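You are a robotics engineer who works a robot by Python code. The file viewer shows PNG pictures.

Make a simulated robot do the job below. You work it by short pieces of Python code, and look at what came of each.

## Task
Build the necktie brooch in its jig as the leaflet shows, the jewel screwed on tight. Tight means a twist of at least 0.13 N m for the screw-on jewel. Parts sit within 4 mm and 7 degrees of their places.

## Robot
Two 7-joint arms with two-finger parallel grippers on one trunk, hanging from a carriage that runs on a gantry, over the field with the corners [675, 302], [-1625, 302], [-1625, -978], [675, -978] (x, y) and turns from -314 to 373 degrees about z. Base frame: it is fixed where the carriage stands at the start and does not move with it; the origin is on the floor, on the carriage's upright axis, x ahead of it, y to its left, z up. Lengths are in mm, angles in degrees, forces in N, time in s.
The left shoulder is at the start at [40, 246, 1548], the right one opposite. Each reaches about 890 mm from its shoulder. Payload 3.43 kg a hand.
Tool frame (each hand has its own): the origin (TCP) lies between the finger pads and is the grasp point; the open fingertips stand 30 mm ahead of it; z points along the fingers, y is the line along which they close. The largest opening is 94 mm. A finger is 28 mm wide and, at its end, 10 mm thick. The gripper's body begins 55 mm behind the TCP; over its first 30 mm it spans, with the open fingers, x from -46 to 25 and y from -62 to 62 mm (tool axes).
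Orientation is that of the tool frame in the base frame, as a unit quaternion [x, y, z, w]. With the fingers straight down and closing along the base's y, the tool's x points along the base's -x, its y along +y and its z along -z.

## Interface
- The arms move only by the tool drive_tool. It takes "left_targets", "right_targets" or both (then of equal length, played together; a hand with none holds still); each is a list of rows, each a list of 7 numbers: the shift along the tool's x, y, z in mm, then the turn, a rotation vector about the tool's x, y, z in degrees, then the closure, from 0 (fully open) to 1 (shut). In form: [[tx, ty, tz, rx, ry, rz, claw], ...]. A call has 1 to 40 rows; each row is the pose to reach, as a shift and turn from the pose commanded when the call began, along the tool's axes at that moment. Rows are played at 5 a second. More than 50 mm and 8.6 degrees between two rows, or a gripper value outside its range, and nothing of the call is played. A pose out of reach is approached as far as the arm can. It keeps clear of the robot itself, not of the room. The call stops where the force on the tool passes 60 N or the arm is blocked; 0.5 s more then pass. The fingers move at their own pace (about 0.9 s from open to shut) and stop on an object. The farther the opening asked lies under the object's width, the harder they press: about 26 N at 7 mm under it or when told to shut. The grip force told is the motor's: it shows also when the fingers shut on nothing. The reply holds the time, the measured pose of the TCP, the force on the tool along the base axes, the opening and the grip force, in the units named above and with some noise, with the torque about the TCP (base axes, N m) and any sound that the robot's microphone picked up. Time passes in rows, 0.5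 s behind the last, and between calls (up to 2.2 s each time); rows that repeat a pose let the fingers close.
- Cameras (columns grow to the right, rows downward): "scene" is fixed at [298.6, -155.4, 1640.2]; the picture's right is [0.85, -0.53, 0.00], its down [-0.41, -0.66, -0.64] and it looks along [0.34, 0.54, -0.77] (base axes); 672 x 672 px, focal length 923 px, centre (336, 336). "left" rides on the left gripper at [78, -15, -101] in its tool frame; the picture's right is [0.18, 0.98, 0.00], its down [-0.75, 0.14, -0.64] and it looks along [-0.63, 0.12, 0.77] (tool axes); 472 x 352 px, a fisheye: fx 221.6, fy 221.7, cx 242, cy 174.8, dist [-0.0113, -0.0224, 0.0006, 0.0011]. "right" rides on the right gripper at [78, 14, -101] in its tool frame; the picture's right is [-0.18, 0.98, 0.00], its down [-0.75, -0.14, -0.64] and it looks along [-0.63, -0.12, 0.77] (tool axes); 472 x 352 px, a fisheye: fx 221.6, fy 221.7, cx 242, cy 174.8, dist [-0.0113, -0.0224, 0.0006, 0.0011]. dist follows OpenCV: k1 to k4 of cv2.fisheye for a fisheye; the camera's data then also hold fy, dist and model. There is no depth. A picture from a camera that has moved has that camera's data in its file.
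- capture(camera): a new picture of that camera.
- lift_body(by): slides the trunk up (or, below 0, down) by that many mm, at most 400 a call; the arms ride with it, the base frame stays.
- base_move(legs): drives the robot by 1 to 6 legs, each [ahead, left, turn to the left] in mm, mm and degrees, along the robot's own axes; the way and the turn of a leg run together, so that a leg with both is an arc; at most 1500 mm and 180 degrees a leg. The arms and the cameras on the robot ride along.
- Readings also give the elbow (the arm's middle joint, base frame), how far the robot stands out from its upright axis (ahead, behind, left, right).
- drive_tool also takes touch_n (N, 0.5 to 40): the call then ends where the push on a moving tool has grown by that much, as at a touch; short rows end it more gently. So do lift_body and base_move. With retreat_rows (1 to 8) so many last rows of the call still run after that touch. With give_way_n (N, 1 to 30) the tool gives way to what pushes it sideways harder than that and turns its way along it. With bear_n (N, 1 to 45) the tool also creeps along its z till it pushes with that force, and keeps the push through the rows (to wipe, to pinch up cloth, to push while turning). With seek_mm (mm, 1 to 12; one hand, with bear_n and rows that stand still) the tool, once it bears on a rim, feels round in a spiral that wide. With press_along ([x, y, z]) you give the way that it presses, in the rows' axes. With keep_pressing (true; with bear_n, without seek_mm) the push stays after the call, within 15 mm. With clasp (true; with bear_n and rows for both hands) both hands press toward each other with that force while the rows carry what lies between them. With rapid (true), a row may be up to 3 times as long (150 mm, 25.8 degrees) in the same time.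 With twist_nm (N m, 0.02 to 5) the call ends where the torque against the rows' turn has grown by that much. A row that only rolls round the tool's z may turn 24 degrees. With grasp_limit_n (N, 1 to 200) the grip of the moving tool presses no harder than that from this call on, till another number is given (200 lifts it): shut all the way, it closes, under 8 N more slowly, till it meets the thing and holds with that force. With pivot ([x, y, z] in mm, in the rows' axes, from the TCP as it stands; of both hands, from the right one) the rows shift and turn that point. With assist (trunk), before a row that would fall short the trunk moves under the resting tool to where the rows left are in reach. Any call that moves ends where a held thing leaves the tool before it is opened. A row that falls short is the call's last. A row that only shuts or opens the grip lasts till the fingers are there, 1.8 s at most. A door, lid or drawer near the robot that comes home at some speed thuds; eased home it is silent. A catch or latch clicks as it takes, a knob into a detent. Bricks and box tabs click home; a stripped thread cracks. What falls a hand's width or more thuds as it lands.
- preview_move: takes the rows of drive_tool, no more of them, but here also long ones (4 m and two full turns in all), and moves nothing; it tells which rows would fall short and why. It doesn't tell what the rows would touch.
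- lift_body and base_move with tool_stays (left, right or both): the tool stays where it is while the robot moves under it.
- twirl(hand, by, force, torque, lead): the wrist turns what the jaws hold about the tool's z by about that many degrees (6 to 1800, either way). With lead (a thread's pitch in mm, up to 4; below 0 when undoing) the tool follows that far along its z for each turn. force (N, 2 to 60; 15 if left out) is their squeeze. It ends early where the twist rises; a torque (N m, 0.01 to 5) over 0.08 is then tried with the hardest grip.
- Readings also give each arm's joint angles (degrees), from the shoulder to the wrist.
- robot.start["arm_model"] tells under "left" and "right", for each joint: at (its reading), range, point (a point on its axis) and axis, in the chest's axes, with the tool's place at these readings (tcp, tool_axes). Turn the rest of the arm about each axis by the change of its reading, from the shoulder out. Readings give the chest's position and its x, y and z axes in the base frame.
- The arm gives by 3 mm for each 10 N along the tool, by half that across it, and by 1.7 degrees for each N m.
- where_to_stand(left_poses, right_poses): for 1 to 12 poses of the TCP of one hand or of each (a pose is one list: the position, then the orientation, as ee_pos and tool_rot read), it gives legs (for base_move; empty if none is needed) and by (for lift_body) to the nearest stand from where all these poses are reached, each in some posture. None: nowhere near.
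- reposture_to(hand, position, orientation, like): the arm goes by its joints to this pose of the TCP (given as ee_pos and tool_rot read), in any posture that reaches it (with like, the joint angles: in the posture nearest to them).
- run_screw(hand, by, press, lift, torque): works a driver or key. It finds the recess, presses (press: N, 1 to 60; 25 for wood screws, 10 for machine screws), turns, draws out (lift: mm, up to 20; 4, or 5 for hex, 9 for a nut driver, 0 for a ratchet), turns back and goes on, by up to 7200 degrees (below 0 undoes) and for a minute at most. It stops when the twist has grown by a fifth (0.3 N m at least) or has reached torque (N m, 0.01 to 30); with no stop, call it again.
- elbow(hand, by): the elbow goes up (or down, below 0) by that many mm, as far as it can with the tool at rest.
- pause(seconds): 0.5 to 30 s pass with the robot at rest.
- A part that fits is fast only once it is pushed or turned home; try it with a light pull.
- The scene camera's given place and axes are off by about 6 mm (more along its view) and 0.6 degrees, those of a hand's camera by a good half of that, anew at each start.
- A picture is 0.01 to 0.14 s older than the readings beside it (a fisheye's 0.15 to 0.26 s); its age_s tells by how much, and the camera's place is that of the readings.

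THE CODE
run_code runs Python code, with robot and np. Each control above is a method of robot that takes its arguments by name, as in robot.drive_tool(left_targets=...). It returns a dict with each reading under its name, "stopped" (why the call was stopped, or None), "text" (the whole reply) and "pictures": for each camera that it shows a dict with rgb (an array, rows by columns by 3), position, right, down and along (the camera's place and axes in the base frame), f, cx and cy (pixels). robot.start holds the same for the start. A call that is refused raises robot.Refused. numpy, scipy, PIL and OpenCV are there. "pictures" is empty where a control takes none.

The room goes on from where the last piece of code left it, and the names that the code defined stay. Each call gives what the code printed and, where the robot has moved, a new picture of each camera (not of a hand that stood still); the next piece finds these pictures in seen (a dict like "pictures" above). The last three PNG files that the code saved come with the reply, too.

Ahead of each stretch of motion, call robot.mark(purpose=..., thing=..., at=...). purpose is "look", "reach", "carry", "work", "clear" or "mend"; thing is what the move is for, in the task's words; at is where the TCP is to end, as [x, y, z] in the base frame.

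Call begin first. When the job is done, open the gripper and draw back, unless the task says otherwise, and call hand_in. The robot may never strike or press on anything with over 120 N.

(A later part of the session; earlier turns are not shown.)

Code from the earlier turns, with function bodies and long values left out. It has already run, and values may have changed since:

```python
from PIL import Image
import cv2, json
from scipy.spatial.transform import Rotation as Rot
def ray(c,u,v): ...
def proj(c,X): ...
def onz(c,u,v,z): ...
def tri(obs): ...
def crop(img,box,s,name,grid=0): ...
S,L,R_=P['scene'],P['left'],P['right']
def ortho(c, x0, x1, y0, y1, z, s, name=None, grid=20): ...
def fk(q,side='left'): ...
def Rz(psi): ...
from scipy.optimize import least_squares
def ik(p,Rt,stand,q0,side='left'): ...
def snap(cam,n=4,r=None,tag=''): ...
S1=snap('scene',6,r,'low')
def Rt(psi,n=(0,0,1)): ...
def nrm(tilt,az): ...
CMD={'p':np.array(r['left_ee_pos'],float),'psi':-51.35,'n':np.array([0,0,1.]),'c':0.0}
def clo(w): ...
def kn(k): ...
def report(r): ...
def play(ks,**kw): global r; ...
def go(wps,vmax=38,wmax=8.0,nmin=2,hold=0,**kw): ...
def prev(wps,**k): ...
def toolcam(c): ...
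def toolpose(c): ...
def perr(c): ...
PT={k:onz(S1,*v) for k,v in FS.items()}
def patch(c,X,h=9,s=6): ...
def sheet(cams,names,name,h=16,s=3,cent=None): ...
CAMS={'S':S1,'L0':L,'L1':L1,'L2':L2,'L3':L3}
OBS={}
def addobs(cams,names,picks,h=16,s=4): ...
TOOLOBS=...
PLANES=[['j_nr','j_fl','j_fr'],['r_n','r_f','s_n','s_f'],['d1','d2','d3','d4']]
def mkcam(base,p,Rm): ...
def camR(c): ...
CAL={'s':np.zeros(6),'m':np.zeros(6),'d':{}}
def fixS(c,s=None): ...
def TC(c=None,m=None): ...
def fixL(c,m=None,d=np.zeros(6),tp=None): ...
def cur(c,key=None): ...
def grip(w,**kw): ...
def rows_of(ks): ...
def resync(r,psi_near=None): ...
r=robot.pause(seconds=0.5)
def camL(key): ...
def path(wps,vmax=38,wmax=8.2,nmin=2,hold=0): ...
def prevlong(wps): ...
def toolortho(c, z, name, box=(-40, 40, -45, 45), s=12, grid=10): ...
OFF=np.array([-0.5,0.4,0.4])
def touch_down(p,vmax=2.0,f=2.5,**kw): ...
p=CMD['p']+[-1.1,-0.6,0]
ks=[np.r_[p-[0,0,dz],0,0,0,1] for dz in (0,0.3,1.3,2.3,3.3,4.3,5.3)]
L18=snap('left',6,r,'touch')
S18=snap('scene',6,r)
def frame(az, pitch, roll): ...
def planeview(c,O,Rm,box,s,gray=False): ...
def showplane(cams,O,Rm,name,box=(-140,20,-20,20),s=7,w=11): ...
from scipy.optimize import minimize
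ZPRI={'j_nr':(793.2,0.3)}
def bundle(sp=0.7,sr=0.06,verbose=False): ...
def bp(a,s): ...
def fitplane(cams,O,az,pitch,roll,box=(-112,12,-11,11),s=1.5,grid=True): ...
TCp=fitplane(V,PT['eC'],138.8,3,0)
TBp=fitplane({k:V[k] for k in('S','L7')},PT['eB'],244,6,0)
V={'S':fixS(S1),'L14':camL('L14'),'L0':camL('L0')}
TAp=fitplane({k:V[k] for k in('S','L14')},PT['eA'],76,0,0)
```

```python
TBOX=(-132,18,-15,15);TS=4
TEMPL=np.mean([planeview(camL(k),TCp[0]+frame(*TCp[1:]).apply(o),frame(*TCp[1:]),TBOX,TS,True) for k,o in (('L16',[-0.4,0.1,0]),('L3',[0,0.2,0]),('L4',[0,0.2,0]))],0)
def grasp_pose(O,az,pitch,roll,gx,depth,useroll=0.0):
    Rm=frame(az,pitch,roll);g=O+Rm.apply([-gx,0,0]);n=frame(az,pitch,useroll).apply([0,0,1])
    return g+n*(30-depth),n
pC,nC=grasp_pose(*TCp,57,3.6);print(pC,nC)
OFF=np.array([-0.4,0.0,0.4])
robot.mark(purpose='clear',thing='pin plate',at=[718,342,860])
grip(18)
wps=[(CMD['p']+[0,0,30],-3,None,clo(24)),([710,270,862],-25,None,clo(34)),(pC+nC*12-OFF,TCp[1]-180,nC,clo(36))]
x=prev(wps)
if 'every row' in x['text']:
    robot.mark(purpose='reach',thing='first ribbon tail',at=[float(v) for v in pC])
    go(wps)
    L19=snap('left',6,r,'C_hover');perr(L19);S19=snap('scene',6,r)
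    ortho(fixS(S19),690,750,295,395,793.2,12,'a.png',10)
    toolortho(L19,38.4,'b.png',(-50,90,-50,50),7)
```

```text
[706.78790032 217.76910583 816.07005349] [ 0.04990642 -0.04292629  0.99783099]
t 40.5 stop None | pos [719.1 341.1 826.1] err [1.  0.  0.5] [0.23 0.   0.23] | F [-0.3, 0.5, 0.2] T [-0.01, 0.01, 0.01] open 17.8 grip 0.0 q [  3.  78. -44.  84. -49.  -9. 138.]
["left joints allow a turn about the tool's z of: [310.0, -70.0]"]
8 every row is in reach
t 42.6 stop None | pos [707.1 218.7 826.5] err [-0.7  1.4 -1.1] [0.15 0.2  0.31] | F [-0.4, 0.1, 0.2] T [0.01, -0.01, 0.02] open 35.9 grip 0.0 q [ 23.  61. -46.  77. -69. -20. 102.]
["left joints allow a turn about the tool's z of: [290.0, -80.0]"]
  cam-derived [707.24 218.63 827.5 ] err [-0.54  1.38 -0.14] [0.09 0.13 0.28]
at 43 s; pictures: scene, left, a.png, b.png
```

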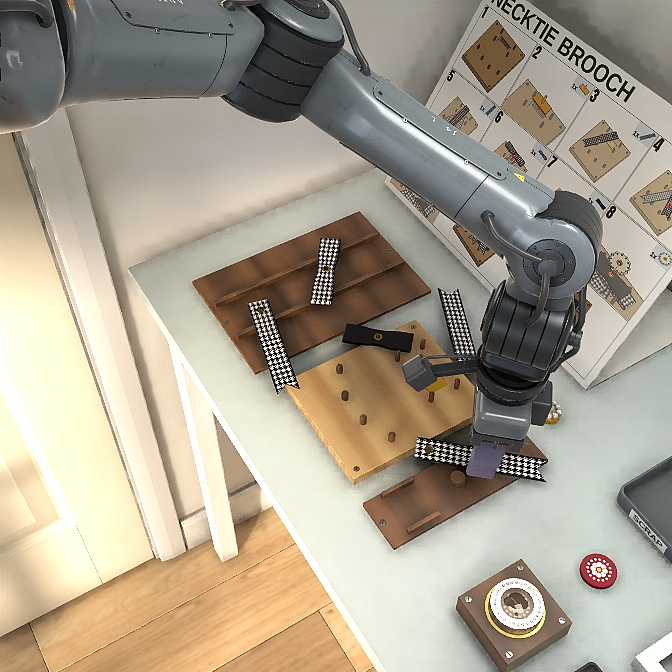

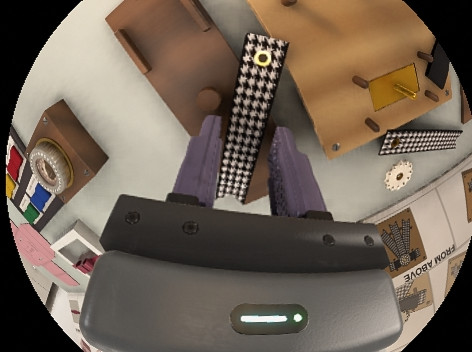

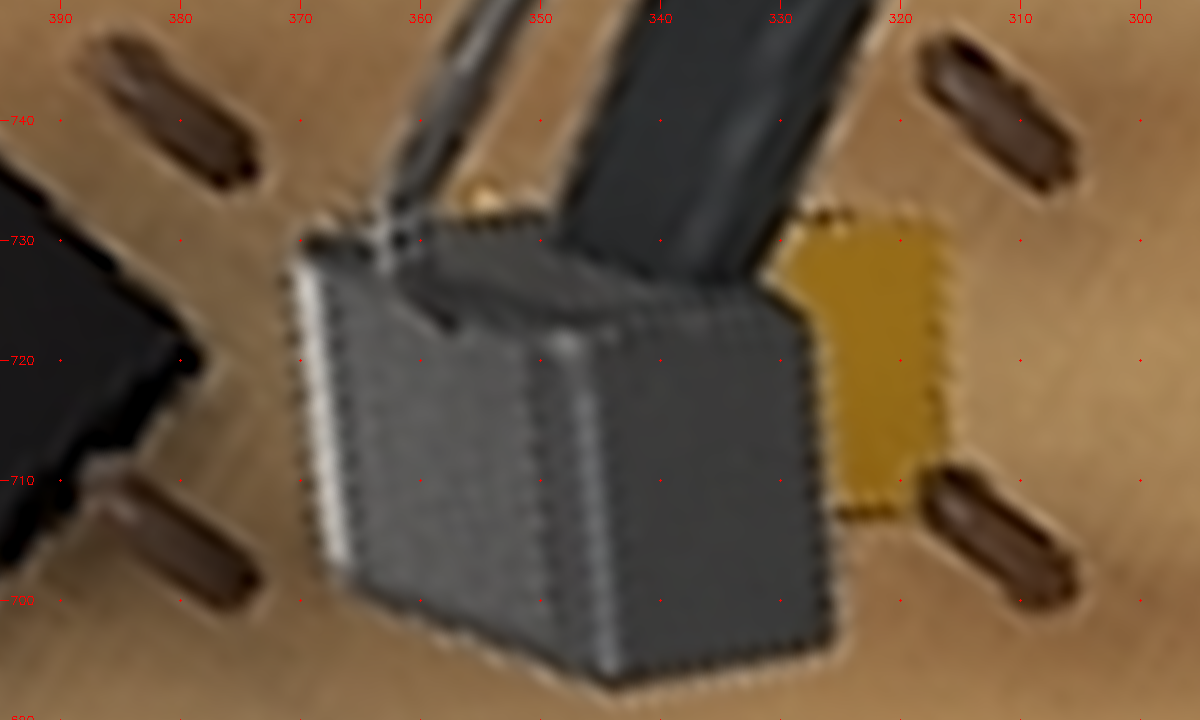

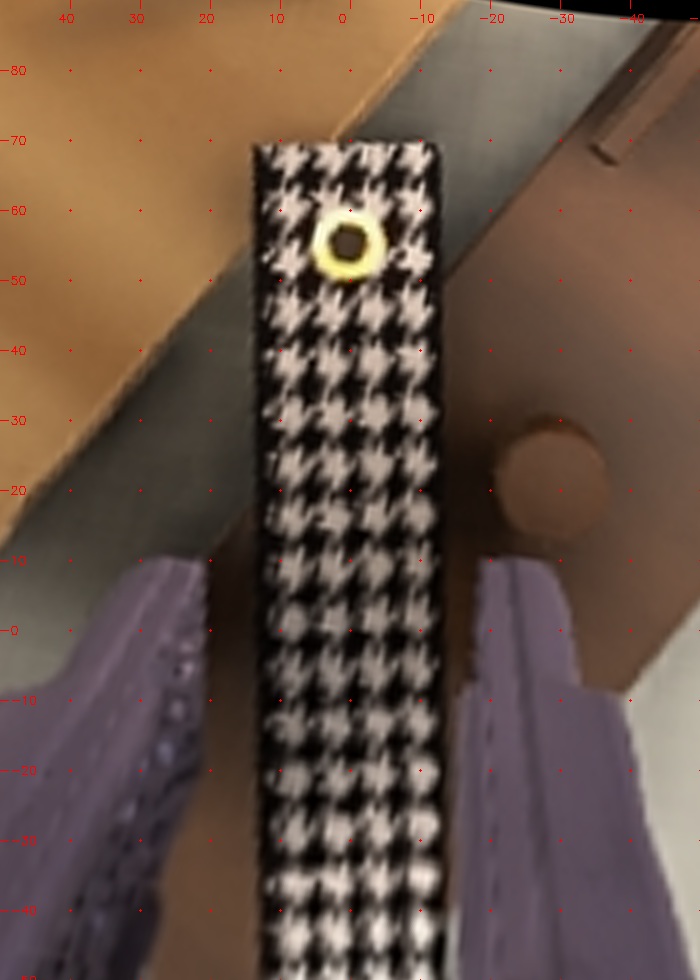

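```python
FLIP=Rot.from_euler('x',180,degrees=True)
def tframe(x): return FLIP*frame(x[3],x[4],x[5])
def fittail(c,x0,xr=(-95,13),templ=None,tbox=None,yr=12,fixroll=None):
    templ=TEMPL if templ is None else templ;tbox=TBOX if tbox is None else tbox
    t=TC(c);t['rgb']=c['rgb']
    xx=tbox[0]+(np.arange(templ.shape[1])+.5)/TS;yy=tbox[3]-(np.arange(templ.shape[0])+.5)/TS
    XX,YY=np.meshgrid(xx,yy);M=(XX>xr[0])&(XX<xr[1])&(np.abs(YY)<yr)&(np.hypot(XX,YY)>7.5)
    def pre(a):
        a=cv2.GaussianBlur(a,(0,0),0.6*TS);m=M.astype(np.float32);w=cv2.GaussianBlur(m,(0,0),4*TS)+1e-6
        a=a-cv2.GaussianBlur(a*m,(0,0),4*TS)/w;return (a/np.sqrt(cv2.GaussianBlur(a*a*m,(0,0),4*TS)/w+1))[M]
    T=pre(templ)
    def f(x):
        e=(pre(planeview(t,x[:3],tframe(x),tbox,TS,True))-T)/np.sqrt(len(T))
        return np.r_[e,0.002*(x[5]-x0[5])]
    def jac(x):
        st=[.15,.15,.3,.1,.3,1.5];return np.stack([(f(x+np.eye(6)[i]*st[i])-f(x-np.eye(6)[i]*st[i]))/(2*st[i]) for i in range(6)],1)
    best=None
    for dz in (0,-2,2):
        so=least_squares(f,np.array(x0,float)+[0,0,dz,0,0,0],jac,x_scale=[1,1,2,1,2,5],max_nfev=25)
        if best is None or so.cost<best.cost:best=so
    print('in tool: eyelet',best.x[:3].round(2),'yaw,pitch,roll',best.x[3:].round(2),'ncc',round(1-best.cost,2));return best.x
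x19=fittail(L19,[55.2,0.2,38.4,0,0,-4.3])
CAMS['L19']=L19
VC={k:fixL(CAMS[k]) for k in('L19',)}
NM=['j_fl','j_fr','d1','d4','eC','ros']
sheet(VC,NM,'a.png',8,8)
crop(L19['rgb'],(350,50,450,140),10,'b.png',10)
```

```text
in tool: eyelet [ 5.550e+01 -2.000e-02  3.761e+01] yaw,pitch,roll [-0.38 -0.16 -3.75] ncc 0.97
at 43 s; pictures: a.png, b.png
```

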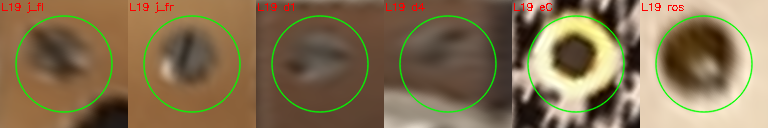

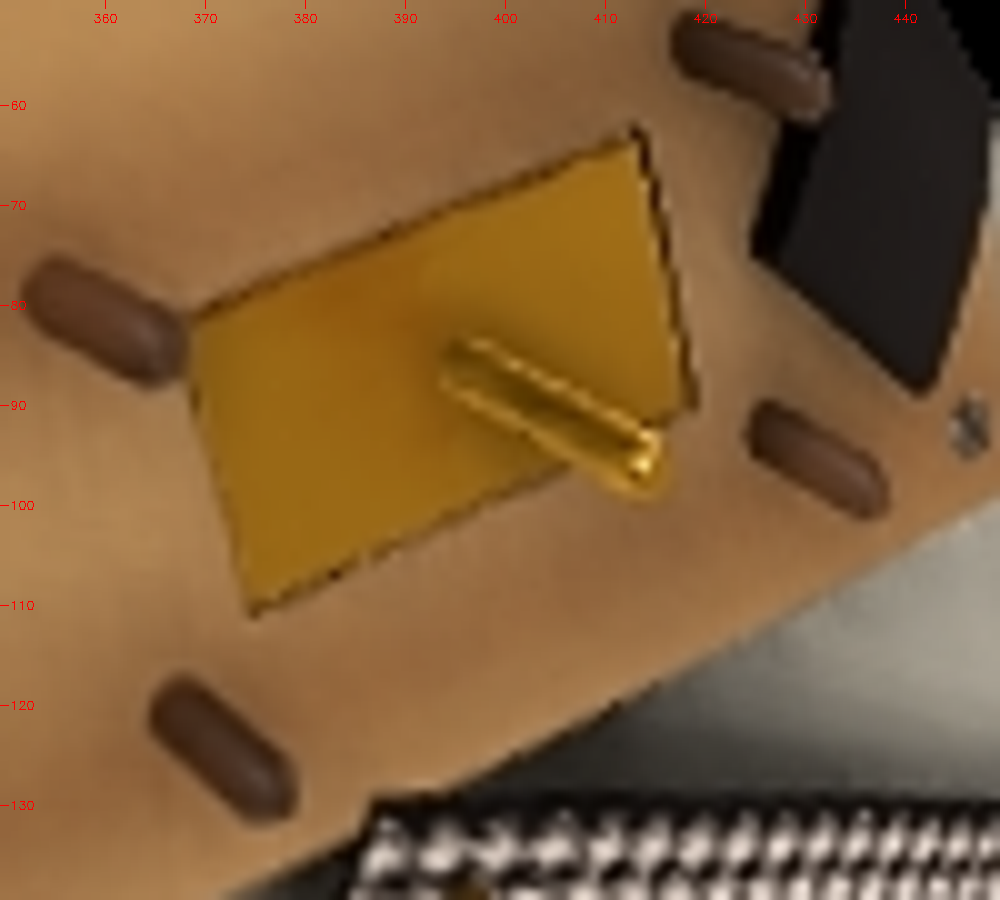

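```python
np.set_printoptions(suppress=True)
addobs(VC,NM,[(59,54),(187,57),(317,61),(572,57),(700,60)],8,8)
bundle()
c=camL('L19')
cor=[onz(c,*uv,793.3) for uv in((368.3,81.7),(413,63.2),(418.3,90.3),(374.6,110.6))];print(np.round(cor,1),np.mean(cor,0).round(2),onz(c,395.8,85.8,793.3).round(1),[onz(c,415,96.2,z).round(1) for z in(816,818,820)])
def tmove(d): return CMD['p']+Rt(CMD['psi'],CMD['n']).apply(d)
L20=touch_down([(tmove([-4.3,0,4]),CMD['psi']-0.3,None,None),(tmove([-4.3,0,10.9]),None,None,None)],4.0,2.5)
x20=fittail(L20,[59.8,0,26.7,0,0,-4.3])
if 24<x20[2]<27.6:
    grip(0,grasp_limit_n=9)
    L21=snap('left',6,r,'C_grip');x21=fittail(L21,x20,yr=10)
    toolortho(L21,x21[2],'b.png',(-50,90,-50,50),7)
```

```text
cost 46.8 scene [-0.08 -3.94 -2.36  0.34  0.09  0.54] mount [-1.31 -1.72  0.08  0.02 -0.31  0.07]
[[707.7 317.8 793.3]
 [707.4 366.4 793.3]
 [731.7 366.5 793.3]
 [731.6 316.6 793.3]] [719.61 341.83 793.3 ] [719.6 342.  793.3] [array([720.5, 343.3, 816. ]), array([719.2, 341.7, 818. ]), array([717.9, 340.2, 820. ])]
t 44.0 stop None | pos [710.5 216.9 817. ] err [0.  2.  0.5] [0.16 0.19 0.25] | F [0.5, -0.5, 0.7] T [0.03, -0.01, -0.03] open 35.9 grip 0.2 q [ 24.  60. -47.  74. -68. -20.  99.]
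["left joints allow a turn about the tool's z of: [290.0, -80.0]"]
  cam-derived [710.09 216.92 815.91] err [-0.41  2.   -0.57] [0.03 0.07 0.16]
in tool: eyelet [60.23 -1.46 28.73] yaw,pitch,roll [ 0.01 -0.22 -3.95] ncc 0.98
at 44 s; pictures: scene, left
```

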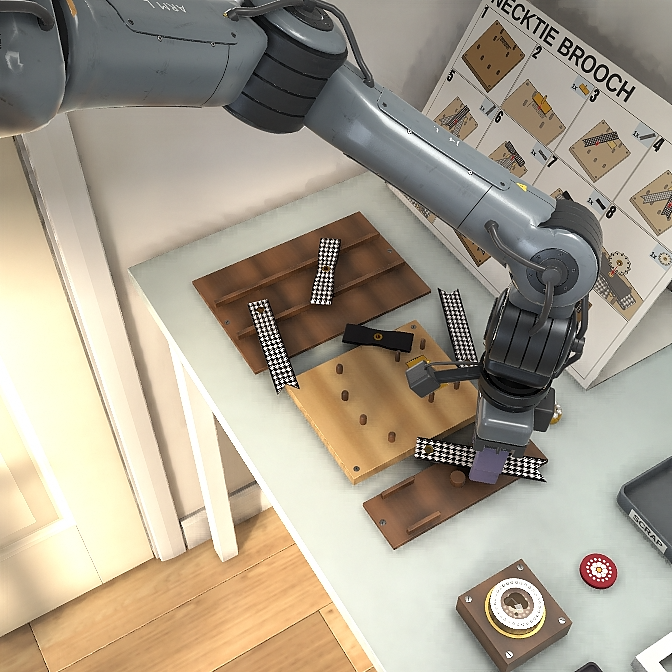

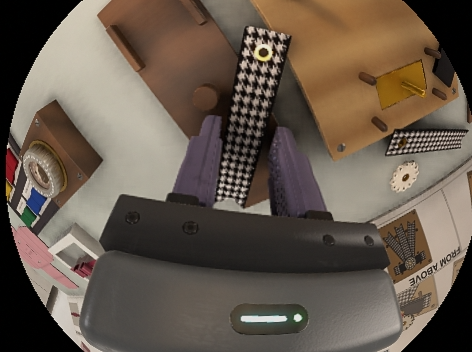

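```python
L20=snap('left',6,r,'C_low');perr(L20)
x20=fittail(L20,x20)
toolortho(L20,x20[2],'b.png',(-50,90,-50,50),7)
```

```text
cam-derived [710.09 216.92 815.91] err [-0.41  2.   -0.57] [0.03 0.07 0.16]
in tool: eyelet [60.23 -1.46 28.73] yaw,pitch,roll [ 0.01 -0.22 -3.95] ncc 0.98
at 44 s; pictures: b.png
```

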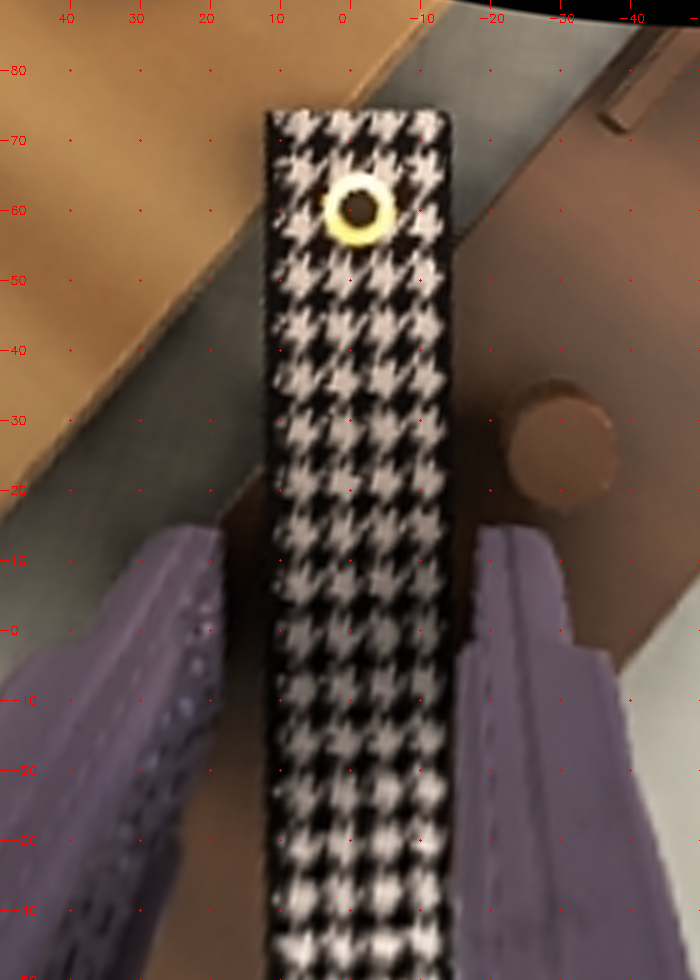

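```python
L20=touch_down(tmove([0,-1.2,2.2]),1.5,2.5)
x20=fittail(L20,[60,0,26.7,0,0,-4])
if 24<x20[2]<27.6:
    grip(0,grasp_limit_n=9)
    L21=snap('left',6,r,'C_grip');x21=fittail(L21,x20,yr=10)
    toolortho(L21,x21[2],'b.png',(-50,90,-50,50),7)
```

```text
t 44.9 stop stopped in row 2 (left hand): the force on the tool changed by as much as was asked; the commanded pose now lies on the row's line, as far along as the tool got | pos [710.3 216.8 816.8] err [0.7 2.7 2.5] [0.26 0.16 0.1 ] | F [0.4, -0.3, 0.3] T [-0.01, 0.01, 0.01] open 35.9 grip 0.0 q [ 24.  60. -47.  74. -68. -20.  99.]
["left joints allow a turn about the tool's z of: [290.0, -80.0]", "stopped in row 2 (left hand): the force on the tool changed by as much as was asked; the commanded pose now lies on the row's line, as far along as the tool got"]
STOPPED: CMD must be resynced
cmd z ~ 815.85
  cam-derived [709.87 216.82 815.7 ] err [ 0.27  2.71 -0.15] [0.03 0.07 0.15]
in tool: eyelet [60.33 -1.48 27.15] yaw,pitch,roll [ 0.05 -0.18 -3.97] ncc 0.98
t 46.2 stop None | pos [710.4 216.8 816.8] err [0.8 2.7 0.9] [0.12 0.09 0.25] | F [0.2, 0.4, 0.7] T [-0.01, 0.01, 0.0] open 26.1 grip 7.4 q [ 24.  60. -47.  74. -68. -20.  99.]
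["left joints allow a turn about the tool's z of: [290.0, -80.0]"]
in tool: eyelet [60.35 -0.2  27.  ] yaw,pitch,roll [ 0.21 -0.19 -3.87] ncc 0.97
at 46 s; pictures: scene, left, b.png
```

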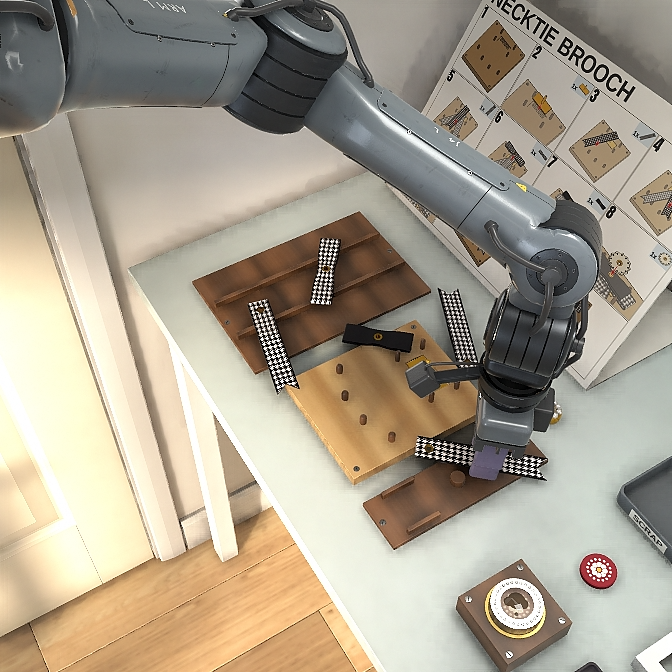

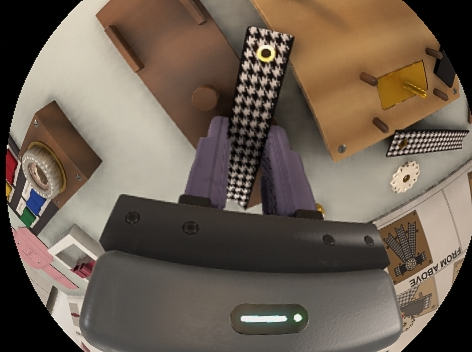

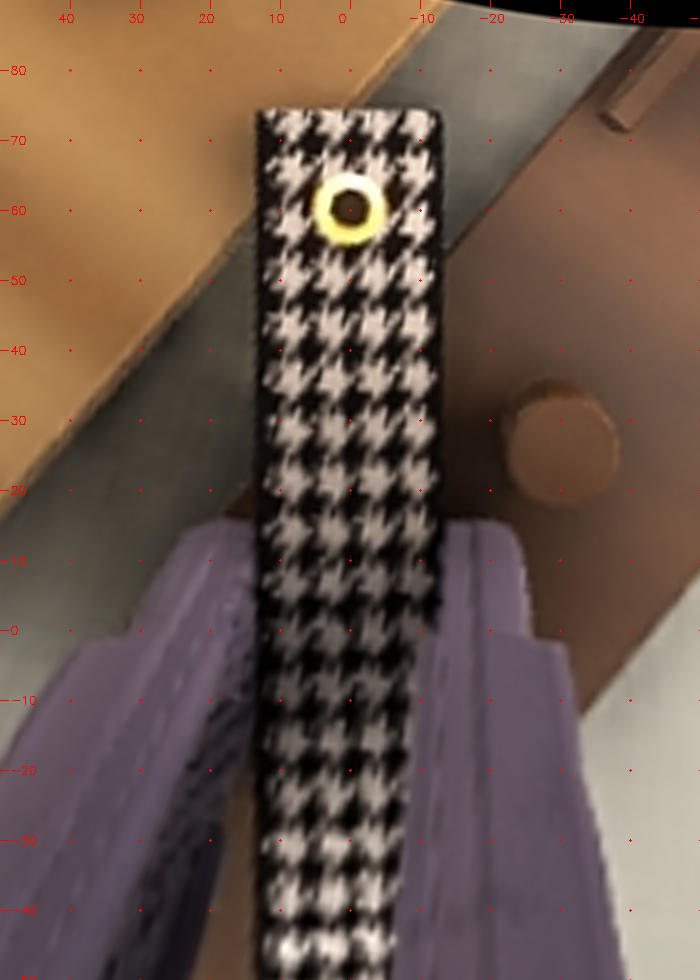

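```python
CMD['p'][2]=814.9
POST=np.array([719.3,341.9,818.5])
def place_tcp(x,psi,ztop,n=(0,0,1)): return np.r_[POST[:2],ztop]-Rt(psi,n).apply(x[:3])
psi=-202.2
ph=place_tcp(x21,psi,825.0);print(ph)
wps=[(CMD['p']+[0,0,32],CMD['psi']-3,None,None),([690,280,864],-105,(0,0,1),None),(ph-OFF+[0,0,6],psi+10,None,None),(ph-OFF,psi,None,None)]
x=prev(wps)
if 'every row' in x['text']:
    robot.mark(purpose='carry',thing='first ribbon tail onto the post, between the left pegs',at=[float(ph[0]),float(ph[1]),824])
    go(wps)
    L22=snap('left',6,r,'C_over');perr(L22);x22=fittail(L22,x21,yr=10);S22=snap('scene',6,r)
    ortho(fixL(L22),660,780,265,425,793.2,7,'a.png',10)
    toolortho(L22,x22[2],'b.png',(45,75,-15,15),25,5)
```

```text
[663.34919487 364.52020387 851.99792583]
22 every row is in reach
t 51.1 stop None | pos [664.7 365.7 853.6] err [1.  1.2 2. ] [ 0.09 -0.13  0.05] | F [0.0, 0.3, -0.7] T [0.02, -0.01, 0.01] open 25.7 grip 7.5 q [  7.  90. -60. 101. -38.  -9. -54.]
["left joints allow a turn about the tool's z of: [110.0, -220.0]"]
  cam-derived [663.67 364.9  853.72] err [-0.07  0.38  2.12] [ 0.24 -0.19  0.12]
in tool: eyelet [60.32 -0.22 27.07] yaw,pitch,roll [ 0.25 -0.21 -3.92] ncc 0.96
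at 51 s; pictures: scene, left, a.png, b.png
```

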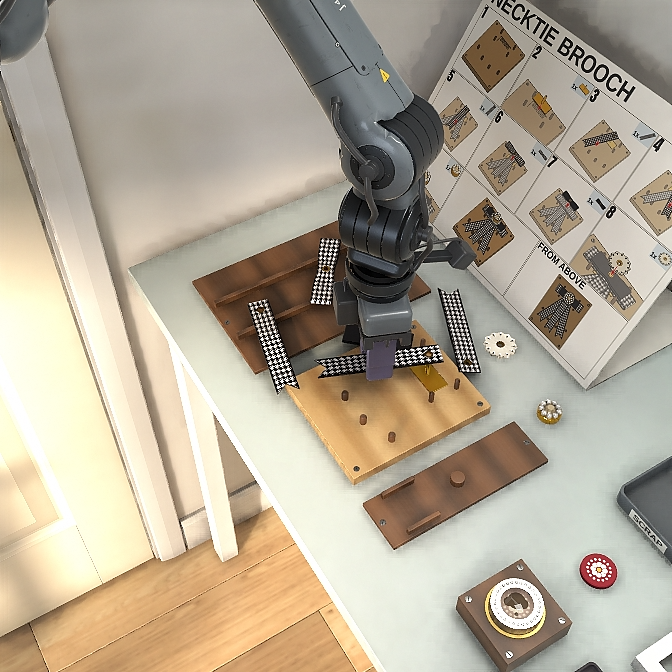

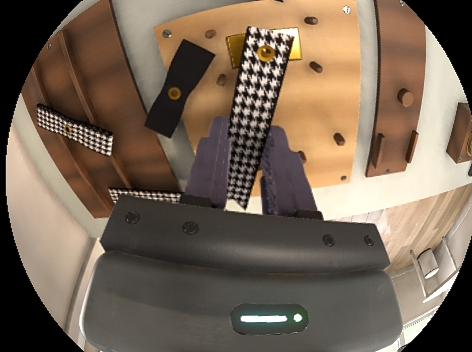

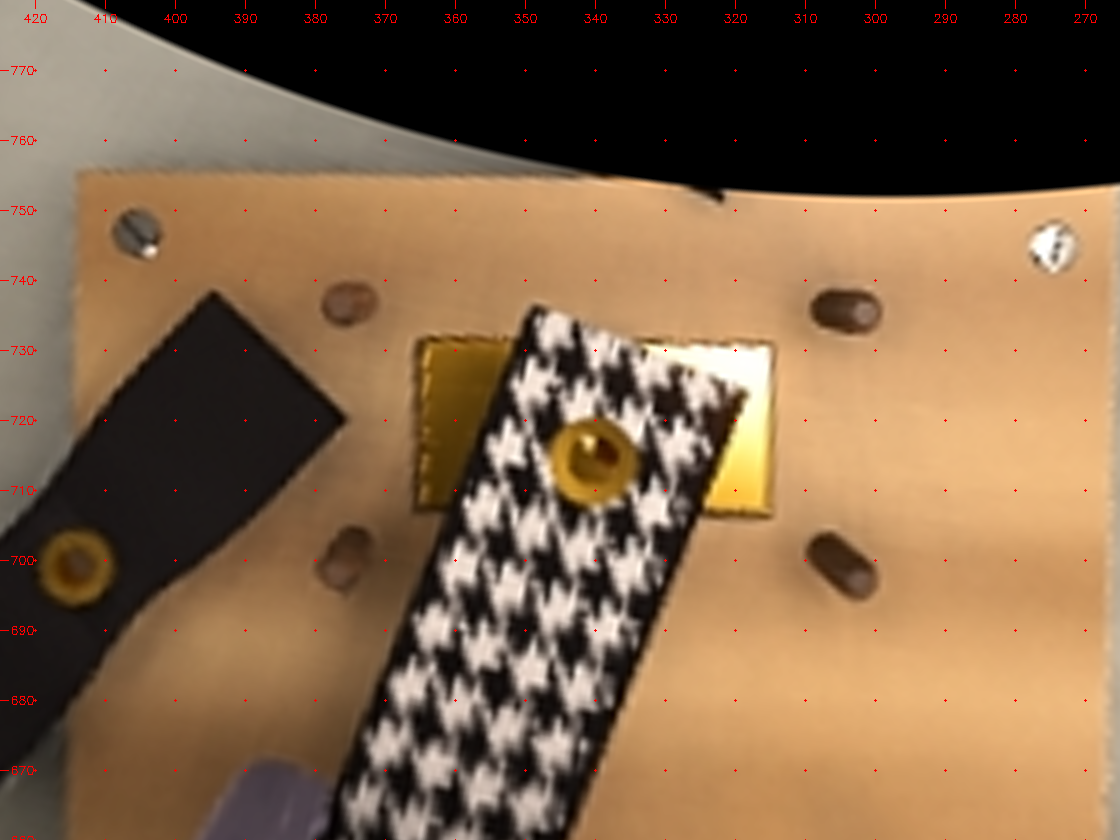

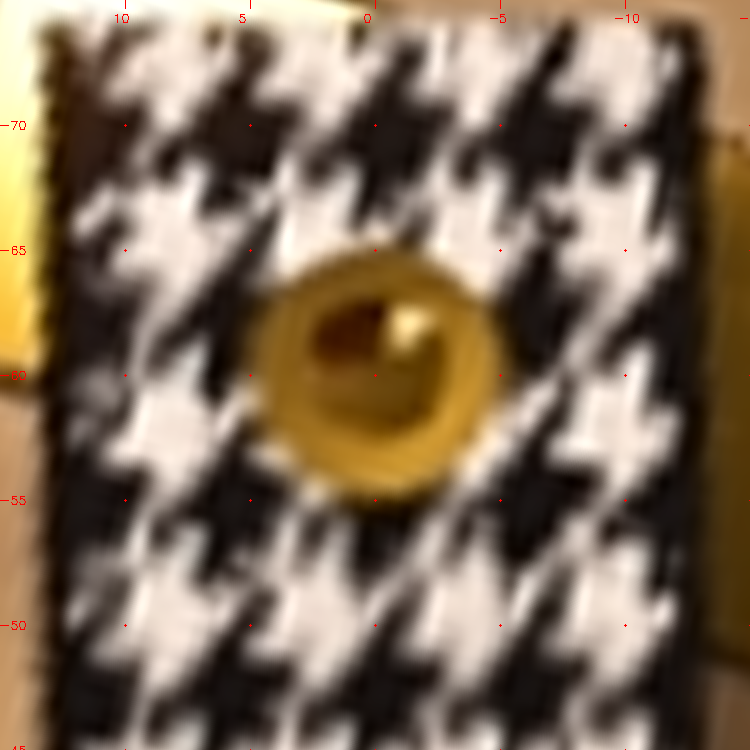

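```python
CAMS['L22']=L22
c=fixL(L22)
for k,(u,v),uv19 in (('q_fl',(422,340),(418.3,90.3)),('q_fr',(773,343),(374.6,110.6)),('q_nr',(771,514),None),('q_nl',(422,510),(413,63.2))):
    X=np.array([780-v/7,425-u/7,793.2]);PT[k]=X;OBS[('L22',k)]=proj(c,X)
    if uv19: OBS[('L19',k)]=np.array(uv19)
PLANES[0]+=['q_fl','q_fr','q_nr','q_nl']
VC={'L22':c}
NM=['j_nr','j_fl','j_fr','s_n','eK','eH']
sheet(VC,NM,'a.png',8,8)
crop(S22['rgb'],(400,335,460,400),14,'b.png',10)
```

```text
at 51 s; pictures: a.png, b.png
```

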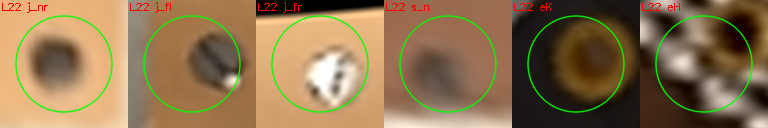

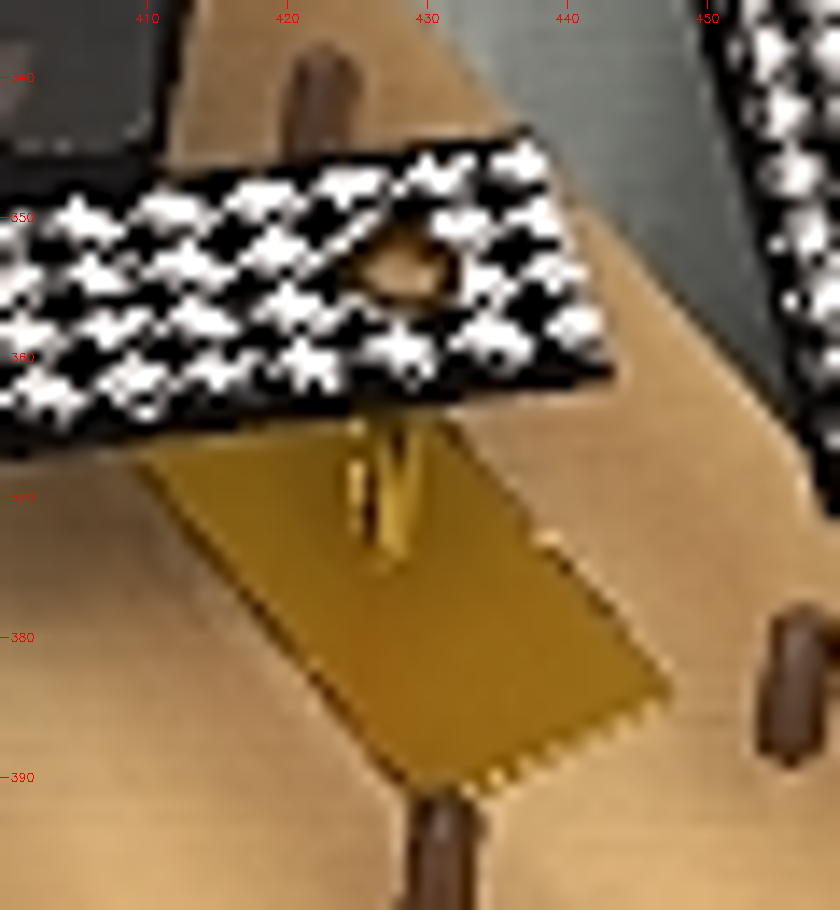

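```python
addobs(VC,NM,[(56,64),(216,61),(333,77),(440,73),(593,60),(737,36)],8,8)
OBS[('S','q_fr')]=np.array([447.6,383.6])
bundle(sp=0.8,sr=0.1,verbose=True)
qs=np.array([PT[k] for k in('q_fl','q_fr','q_nr','q_nl')]);print(qs.round(1),qs.mean(0).round(2))
def eyelet_base(key,x):
    p,Rm=cur(CAMS[key],key);return p+Rm.apply(x[:3]),(Rm*tframe(x)).as_euler('ZYX',degrees=True)
x22=fittail(L22,x22,yr=10)
E,ang=eyelet_base('L22',x22);print('eyelet',E.round(2),ang.round(2),'scene pred',proj(fixS(S),E).round(1),'post base',onz(fixS(S),426.7,373.3,793.2).round(1))
print(cur(L22,'L22')[0]-CMD['p'])
```

```text
S rms 0.17  []
L0 rms 0.22 [-0.17  0.19  1.03 -0.01 -0.04  0.05] []
L1 rms 0.42 [ 0.32  0.31  0.29  0.02 -0.01 -0.03] [('pb', array([-0.,  1.]))]
L2 rms 0.18 [-1.08 -0.31 -1.29  0.02  0.04 -0.08] []
L3 rms 0.18 [ 0.85 -0.23  0.43 -0.   -0.04  0.  ] []
L4 rms 0.17 [-0.34  0.59  1.03 -0.   -0.01 -0.04] []
L7 rms 0.14 [ 0.26  0.44 -0.53  0.    0.03 -0.04] []
L16 rms 0.16 [-0.87  0.46 -0.31 -0.01 -0.01 -0.06] []
L14 rms 0.11 [ 0.56  0.26 -0.92  0.02  0.01 -0.04] []
L8 rms 0.18 [ 0.54 -0.45  0.25 -0.   -0.01  0.01] []
L11 rms 0.01 [ 0.84  0.72  0.21 -0.    0.    0.  ] []
L19 rms 0.1 [-0.65 -0.46 -0.29 -0.01 -0.01  0.03] []
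L22 rms 0.15 [0.31 0.73 1.13 0.02 0.02 0.69] []
cost 61.6 scene [ 0.35 -3.29 -2.43  0.32  0.14  0.47] mount [-1.44 -1.76  0.04  0.05 -0.3   0.09]
[[731.6 366.5 793.2]
 [731.7 316.3 793.2]
 [707.2 316.  793.2]
 [707.3 366.2 793.2]] [719.44 341.25 793.17]
in tool: eyelet [60.22 -0.32 27.07] yaw,pitch,roll [ 0.23 -0.22 -3.9 ] ncc 0.96
eyelet [720.24 344.08 827.83] [-21.16   0.16  -3.6 ] scene pred [427.7 352.8] post base [719.9 341.4 793.2]
[0.23306426 1.10874343 3.24920775]
at 51 s; pictures: none, as the robot has not moved
```

```python
POST=np.array([719.5,341.3,818.5])
# visual localisation of the hand camera against a reference view of the jig
REF={'c':camL('L22')}
RP={k:PT[k].copy() for k in('j_nr','j_fl','j_fr')}
def locate(c,ref,pts,h=6,s=6,sr=3.5,init=None,verbose=True):
    d=np.zeros(6) if init is None else init.copy()
    for it in range(2):
        cc=fixL(c,None,d);ob=[]
        for k,X in pts.items():
            T=ortho(ref,X[0]-h,X[0]+h+1e-6,X[1]-h,X[1]+h+1e-6,X[2],s,None,0).astype(np.float32)
            H=h+sr;I=ortho(cc,X[0]-H,X[0]+H+1e-6,X[1]-H,X[1]+H+1e-6,X[2],s,None,0).astype(np.float32)
            m=cv2.matchTemplate(I,T,cv2.TM_CCOEFF_NORMED);i,j=np.unravel_index(m.argmax(),m.shape)
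            if m.max()<0.75 or min(i,j)==0 or i==m.shape[0]-1 or j==m.shape[1]-1: continue
            di=0.5*(m[i-1,j]-m[i+1,j])/(m[i-1,j]-2*m[i,j]+m[i+1,j]);dj=0.5*(m[i,j-1]-m[i,j+1])/(m[i,j-1]-2*m[i,j]+m[i,j+1])
            ob.append((k,X,proj(cc,X+[sr-(i+di)/s,sr-(j+dj)/s,0])))
        def f(x): return np.r_[((proj(fixL(c,None,x),np.array([o[1] for o in ob]))-np.array([o[2] for o in ob]))/0.2).ravel(),x/[2,2,2,.12,.12,.6]]
        so=least_squares(f,d,loss='soft_l1');d=so.x
    if verbose: print('  located',[o[0] for o in ob],'d',d.round(2),'rms px',(np.sqrt(np.mean(so.fun[:-6]**2))*0.2).round(2))
    return d
def look(key,ref,pts,init=None):
    c=snap('left',6,r,key);CAMS[key]=c;CAL['d'][key]=locate(c,ref,pts,init=init);return c
RP.update(q_fl=PT['q_fl'].copy(),q_fr=PT['q_fr'].copy(),eK=PT['eK'].copy(),g_fr=np.array([736.6,307.6,803]),g_fl=np.array([736.6,376.3,803]),g_nr=np.array([701.5,307.6,803]))
def aim(E,ang,az,z):
    dpsi=az-ang[0];p,Rm=CMD['p'],Rt(CMD['psi'],CMD['n'])
    arm=Rm.apply(XH[:3]);arm2=Rot.from_euler('z',dpsi,degrees=True).apply(arm)
    return (p+np.r_[POST[:2],z]-E+arm-arm2,CMD['psi']+dpsi,None,None)
XH=x22
go([aim(E,ang,-22.0,822.0)],vmax=3)
L23=look('L23',REF['c'],RP,CAL['d']['L22']);XH=fittail(L23,XH,yr=10)
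E,ang=eyelet_base('L23',XH);print('eyelet-post',(E-POST).round(2),ang.round(2))
toolortho(L23,XH[2],'b.png',(45,75,-15,15),25,5)
```

```text
t 52.2 stop None | pos [664.9 365.4 848.9] err [1.6 2.8 3.1] [ 0.09 -0.14 -0.03] | F [-0.1, 0.5, 0.9] T [0.03, -0.07, -0.02] open 25.7 grip 7.2 q [  7.  89. -60. 100. -38.  -9. -55.]
["left joints allow a turn about the tool's z of: [110.0, -220.0]"]
  located ['j_nr', 'j_fl', 'q_fl', 'q_fr', 'eK', 'g_fr', 'g_fl', 'g_nr'] d [ 1.01 -0.99  1.34  0.01 -0.05 -0.19] rms px 0.06
in tool: eyelet [60.22 -0.33 27.07] yaw,pitch,roll [ 0.23 -0.22 -3.9 ] ncc 0.96
eyelet-post [0.49 0.03 2.76] [-22.9    0.13  -3.69]
at 52 s; pictures: scene, left, b.png
```

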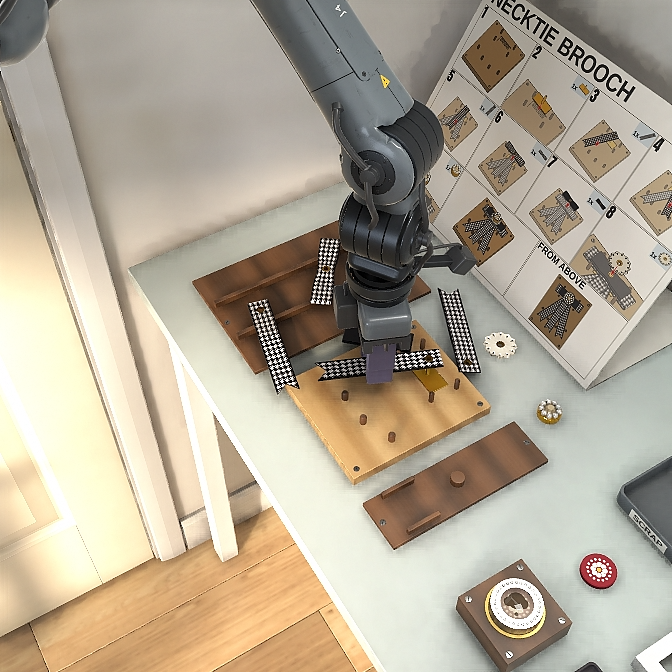

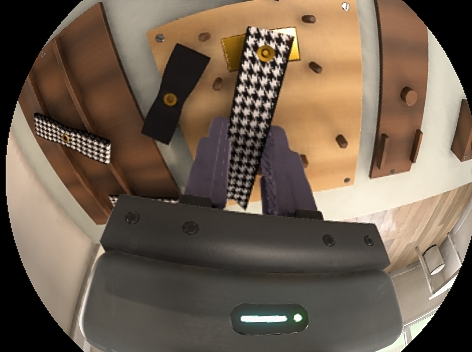

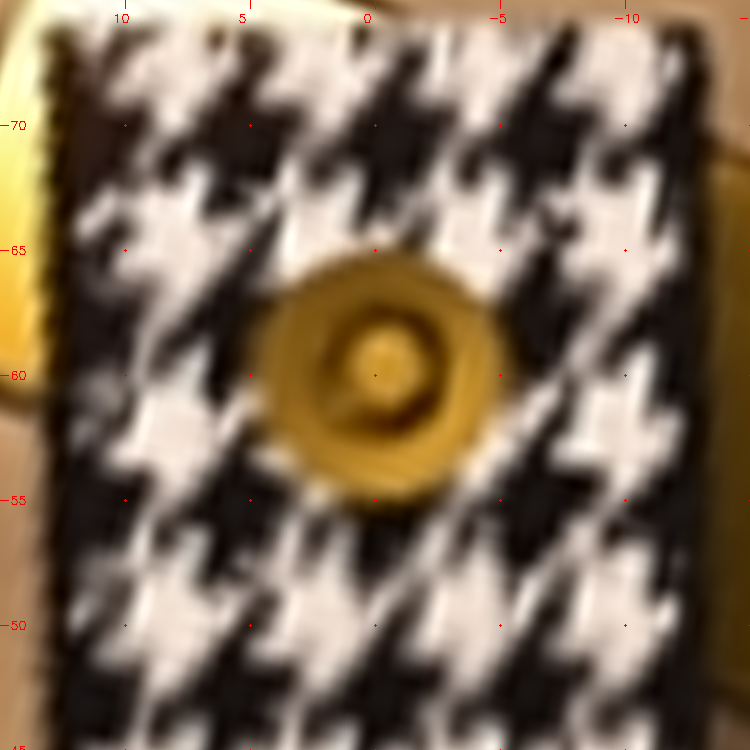

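```python
go([(CMD['p']+[-0.25,-0.3,-12],CMD['psi']+0.2,None,None)],vmax=3,touch_n=2.5)
L24=look('L24',REF['c'],RP,CAL['d']['L23']);XH=fittail(L24,XH,yr=10)
E,ang=eyelet_base('L24',XH);print('eyelet-post',(E-POST).round(2),ang.round(2))
toolortho(L24,XH[2],'b.png',(45,75,-15,15),25,5)
S24=snap('scene',6,r);crop(S24['rgb'],(305,330,475,430),7,'a.png',10)
```

```text
t 53.3 stop stopped in row 3 (left hand): the force on the tool changed by as much as was asked; the commanded pose now lies on the row's line, as far along as the tool got | pos [665.1 365.  846.2] err [ 2.   2.7 12.4] [ 0.09 -0.13 -0.23] | F [0.1, 0.3, 0.6] T [0.02, 0.05, 0.01] open 25.7 grip 7.3 q [  7.  88. -60.  99. -38.  -9. -56.]
["left joints allow a turn about the tool's z of: [110.0, -220.0]", "stopped in row 3 (left hand): the force on the tool changed by as much as was asked; the commanded pose now lies on the row's line, as far along as the tool got"]
STOPPED: CMD must be resynced
  located ['j_nr', 'j_fl', 'j_fr', 'q_fl', 'q_fr', 'eK', 'g_fr', 'g_fl', 'g_nr'] d [ 1.6   0.59  0.64  0.01  0.   -0.25] rms px 0.2
in tool: eyelet [60.12 -0.52 24.89] yaw,pitch,roll [ 0.42  1.67 -4.29] ncc 0.97
eyelet-post [ 1.75 -0.08  2.73] [-22.8   -1.84  -4.01]
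at 53 s; pictures: scene, b.png, a.png
```

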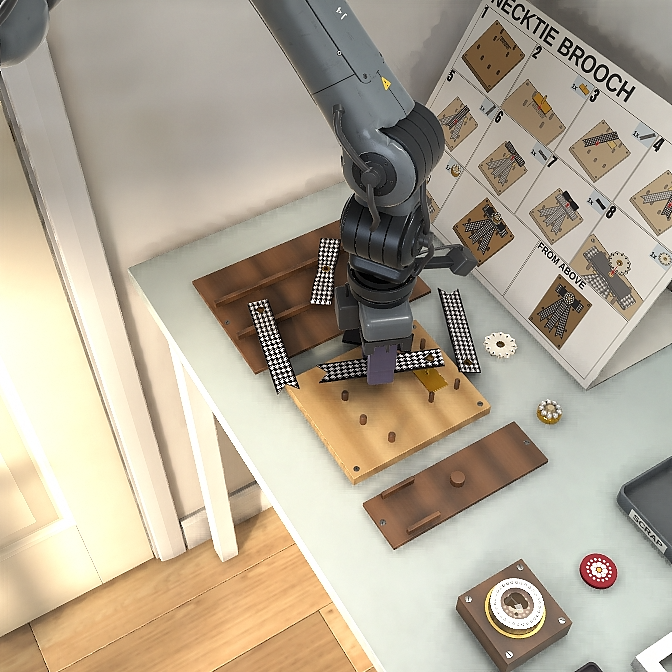

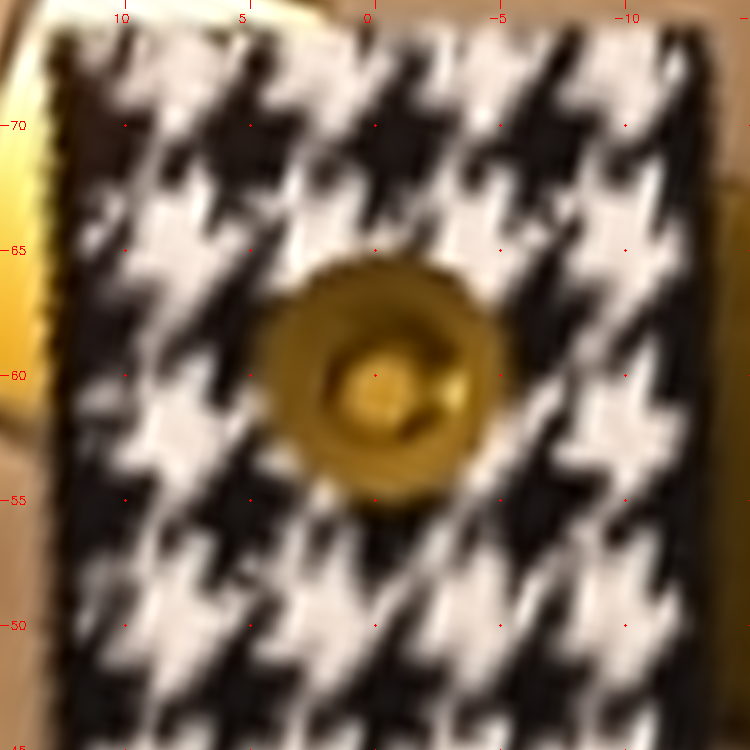

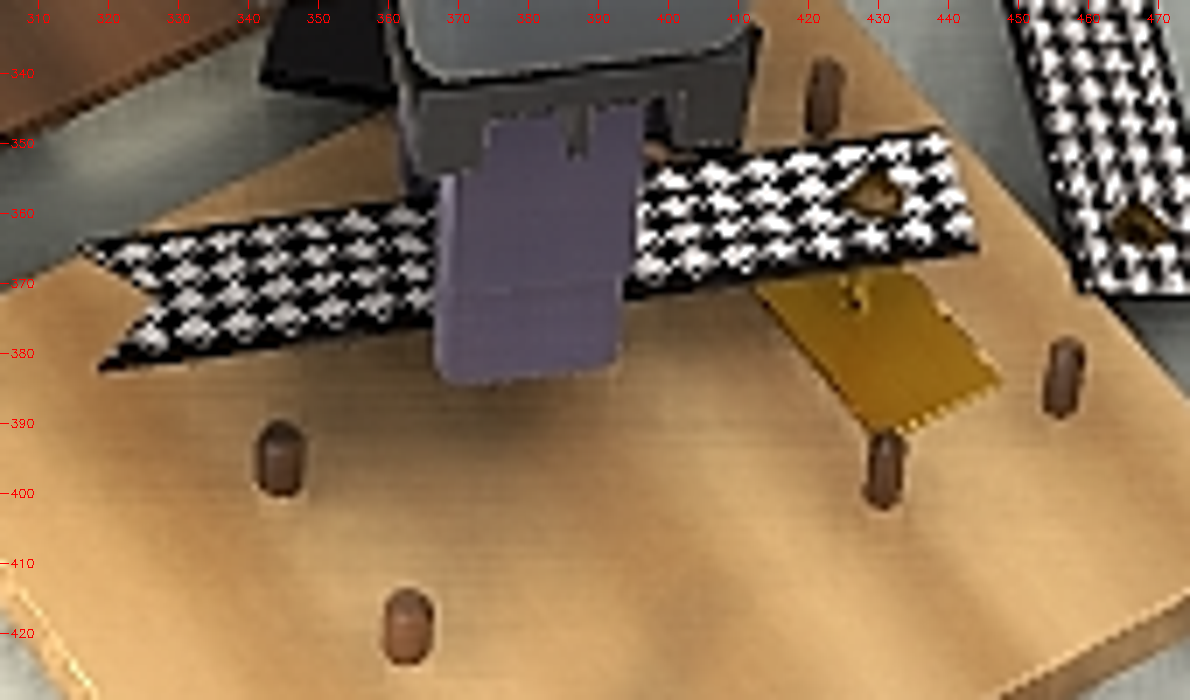

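```python
CMD['p']=CMD['p']+[0.2,0.24,0];CMD['p'][2]=843.6;CMD['psi']-=0.15
RQ={k:v for k,v in RP.items() if not k.startswith('q_')}
for key in('L23','L24'):
    CAL['d'][key]=locate(CAMS[key],REF['c'],RQ,init=CAL['d'][key]);print(cur(CAMS[key],key)[0].round(2))
def status(key,prevkey,name='b.png'):
    global XH,E,ang
    c=look(key,REF['c'],RQ,CAL['d'][prevkey]);XH=fittail(c,XH,yr=10)
    E,ang=eyelet_base(key,XH);print('tcp',cur(c,key)[0].round(2),'eyelet-post',(E-POST).round(2),ang.round(2))
    toolortho(c,XH[2],name,(XH[0]-10,XH[0]+10,XH[1]-10,XH[1]+10),30,0);return c
go([(tmove([-1.3,0.3,0.0]),None,None,None)],vmax=3,nmin=1,hold=1)
L25=status('L25','L24')
```

```text
located ['j_nr', 'j_fl', 'eK', 'g_fr', 'g_fl', 'g_nr'] d [ 0.99 -0.98  1.35  0.01 -0.06 -0.19] rms px 0.05
[664.39 364.61 848.25]
  located ['j_nr', 'j_fl', 'j_fr', 'eK', 'g_fr', 'g_fl', 'g_nr'] d [ 1.61  0.57  0.63  0.01  0.01 -0.24] rms px 0.08
[665.68 364.34 845.92]
t 53.8 stop None | pos [662.9 363.7 846.1] err [0.9 1.  2.5] [ 0.09 -0.14 -0.08] | F [0.1, 0.9, 0.0] T [-0.02, -0.02, -0.01] open 25.7 grip 7.1 q [  6.  89. -60. 100. -37.  -9. -55.]
["left joints allow a turn about the tool's z of: [110.0, -220.0]"]
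  located ['j_nr', 'j_fl', 'eK', 'g_fr', 'g_fl', 'g_nr'] d [ 1.16 -0.64  0.2   0.05 -0.03 -0.33] rms px 0.06
in tool: eyelet [60.12 -0.51 24.9 ] yaw,pitch,roll [ 0.42  1.66 -4.35] ncc 0.97
tcp [664.39 363.78 845.84] eyelet-post [ 0.41 -0.7   2.55] [-22.81  -1.77  -4.16]
at 54 s; pictures: scene, b.png
```

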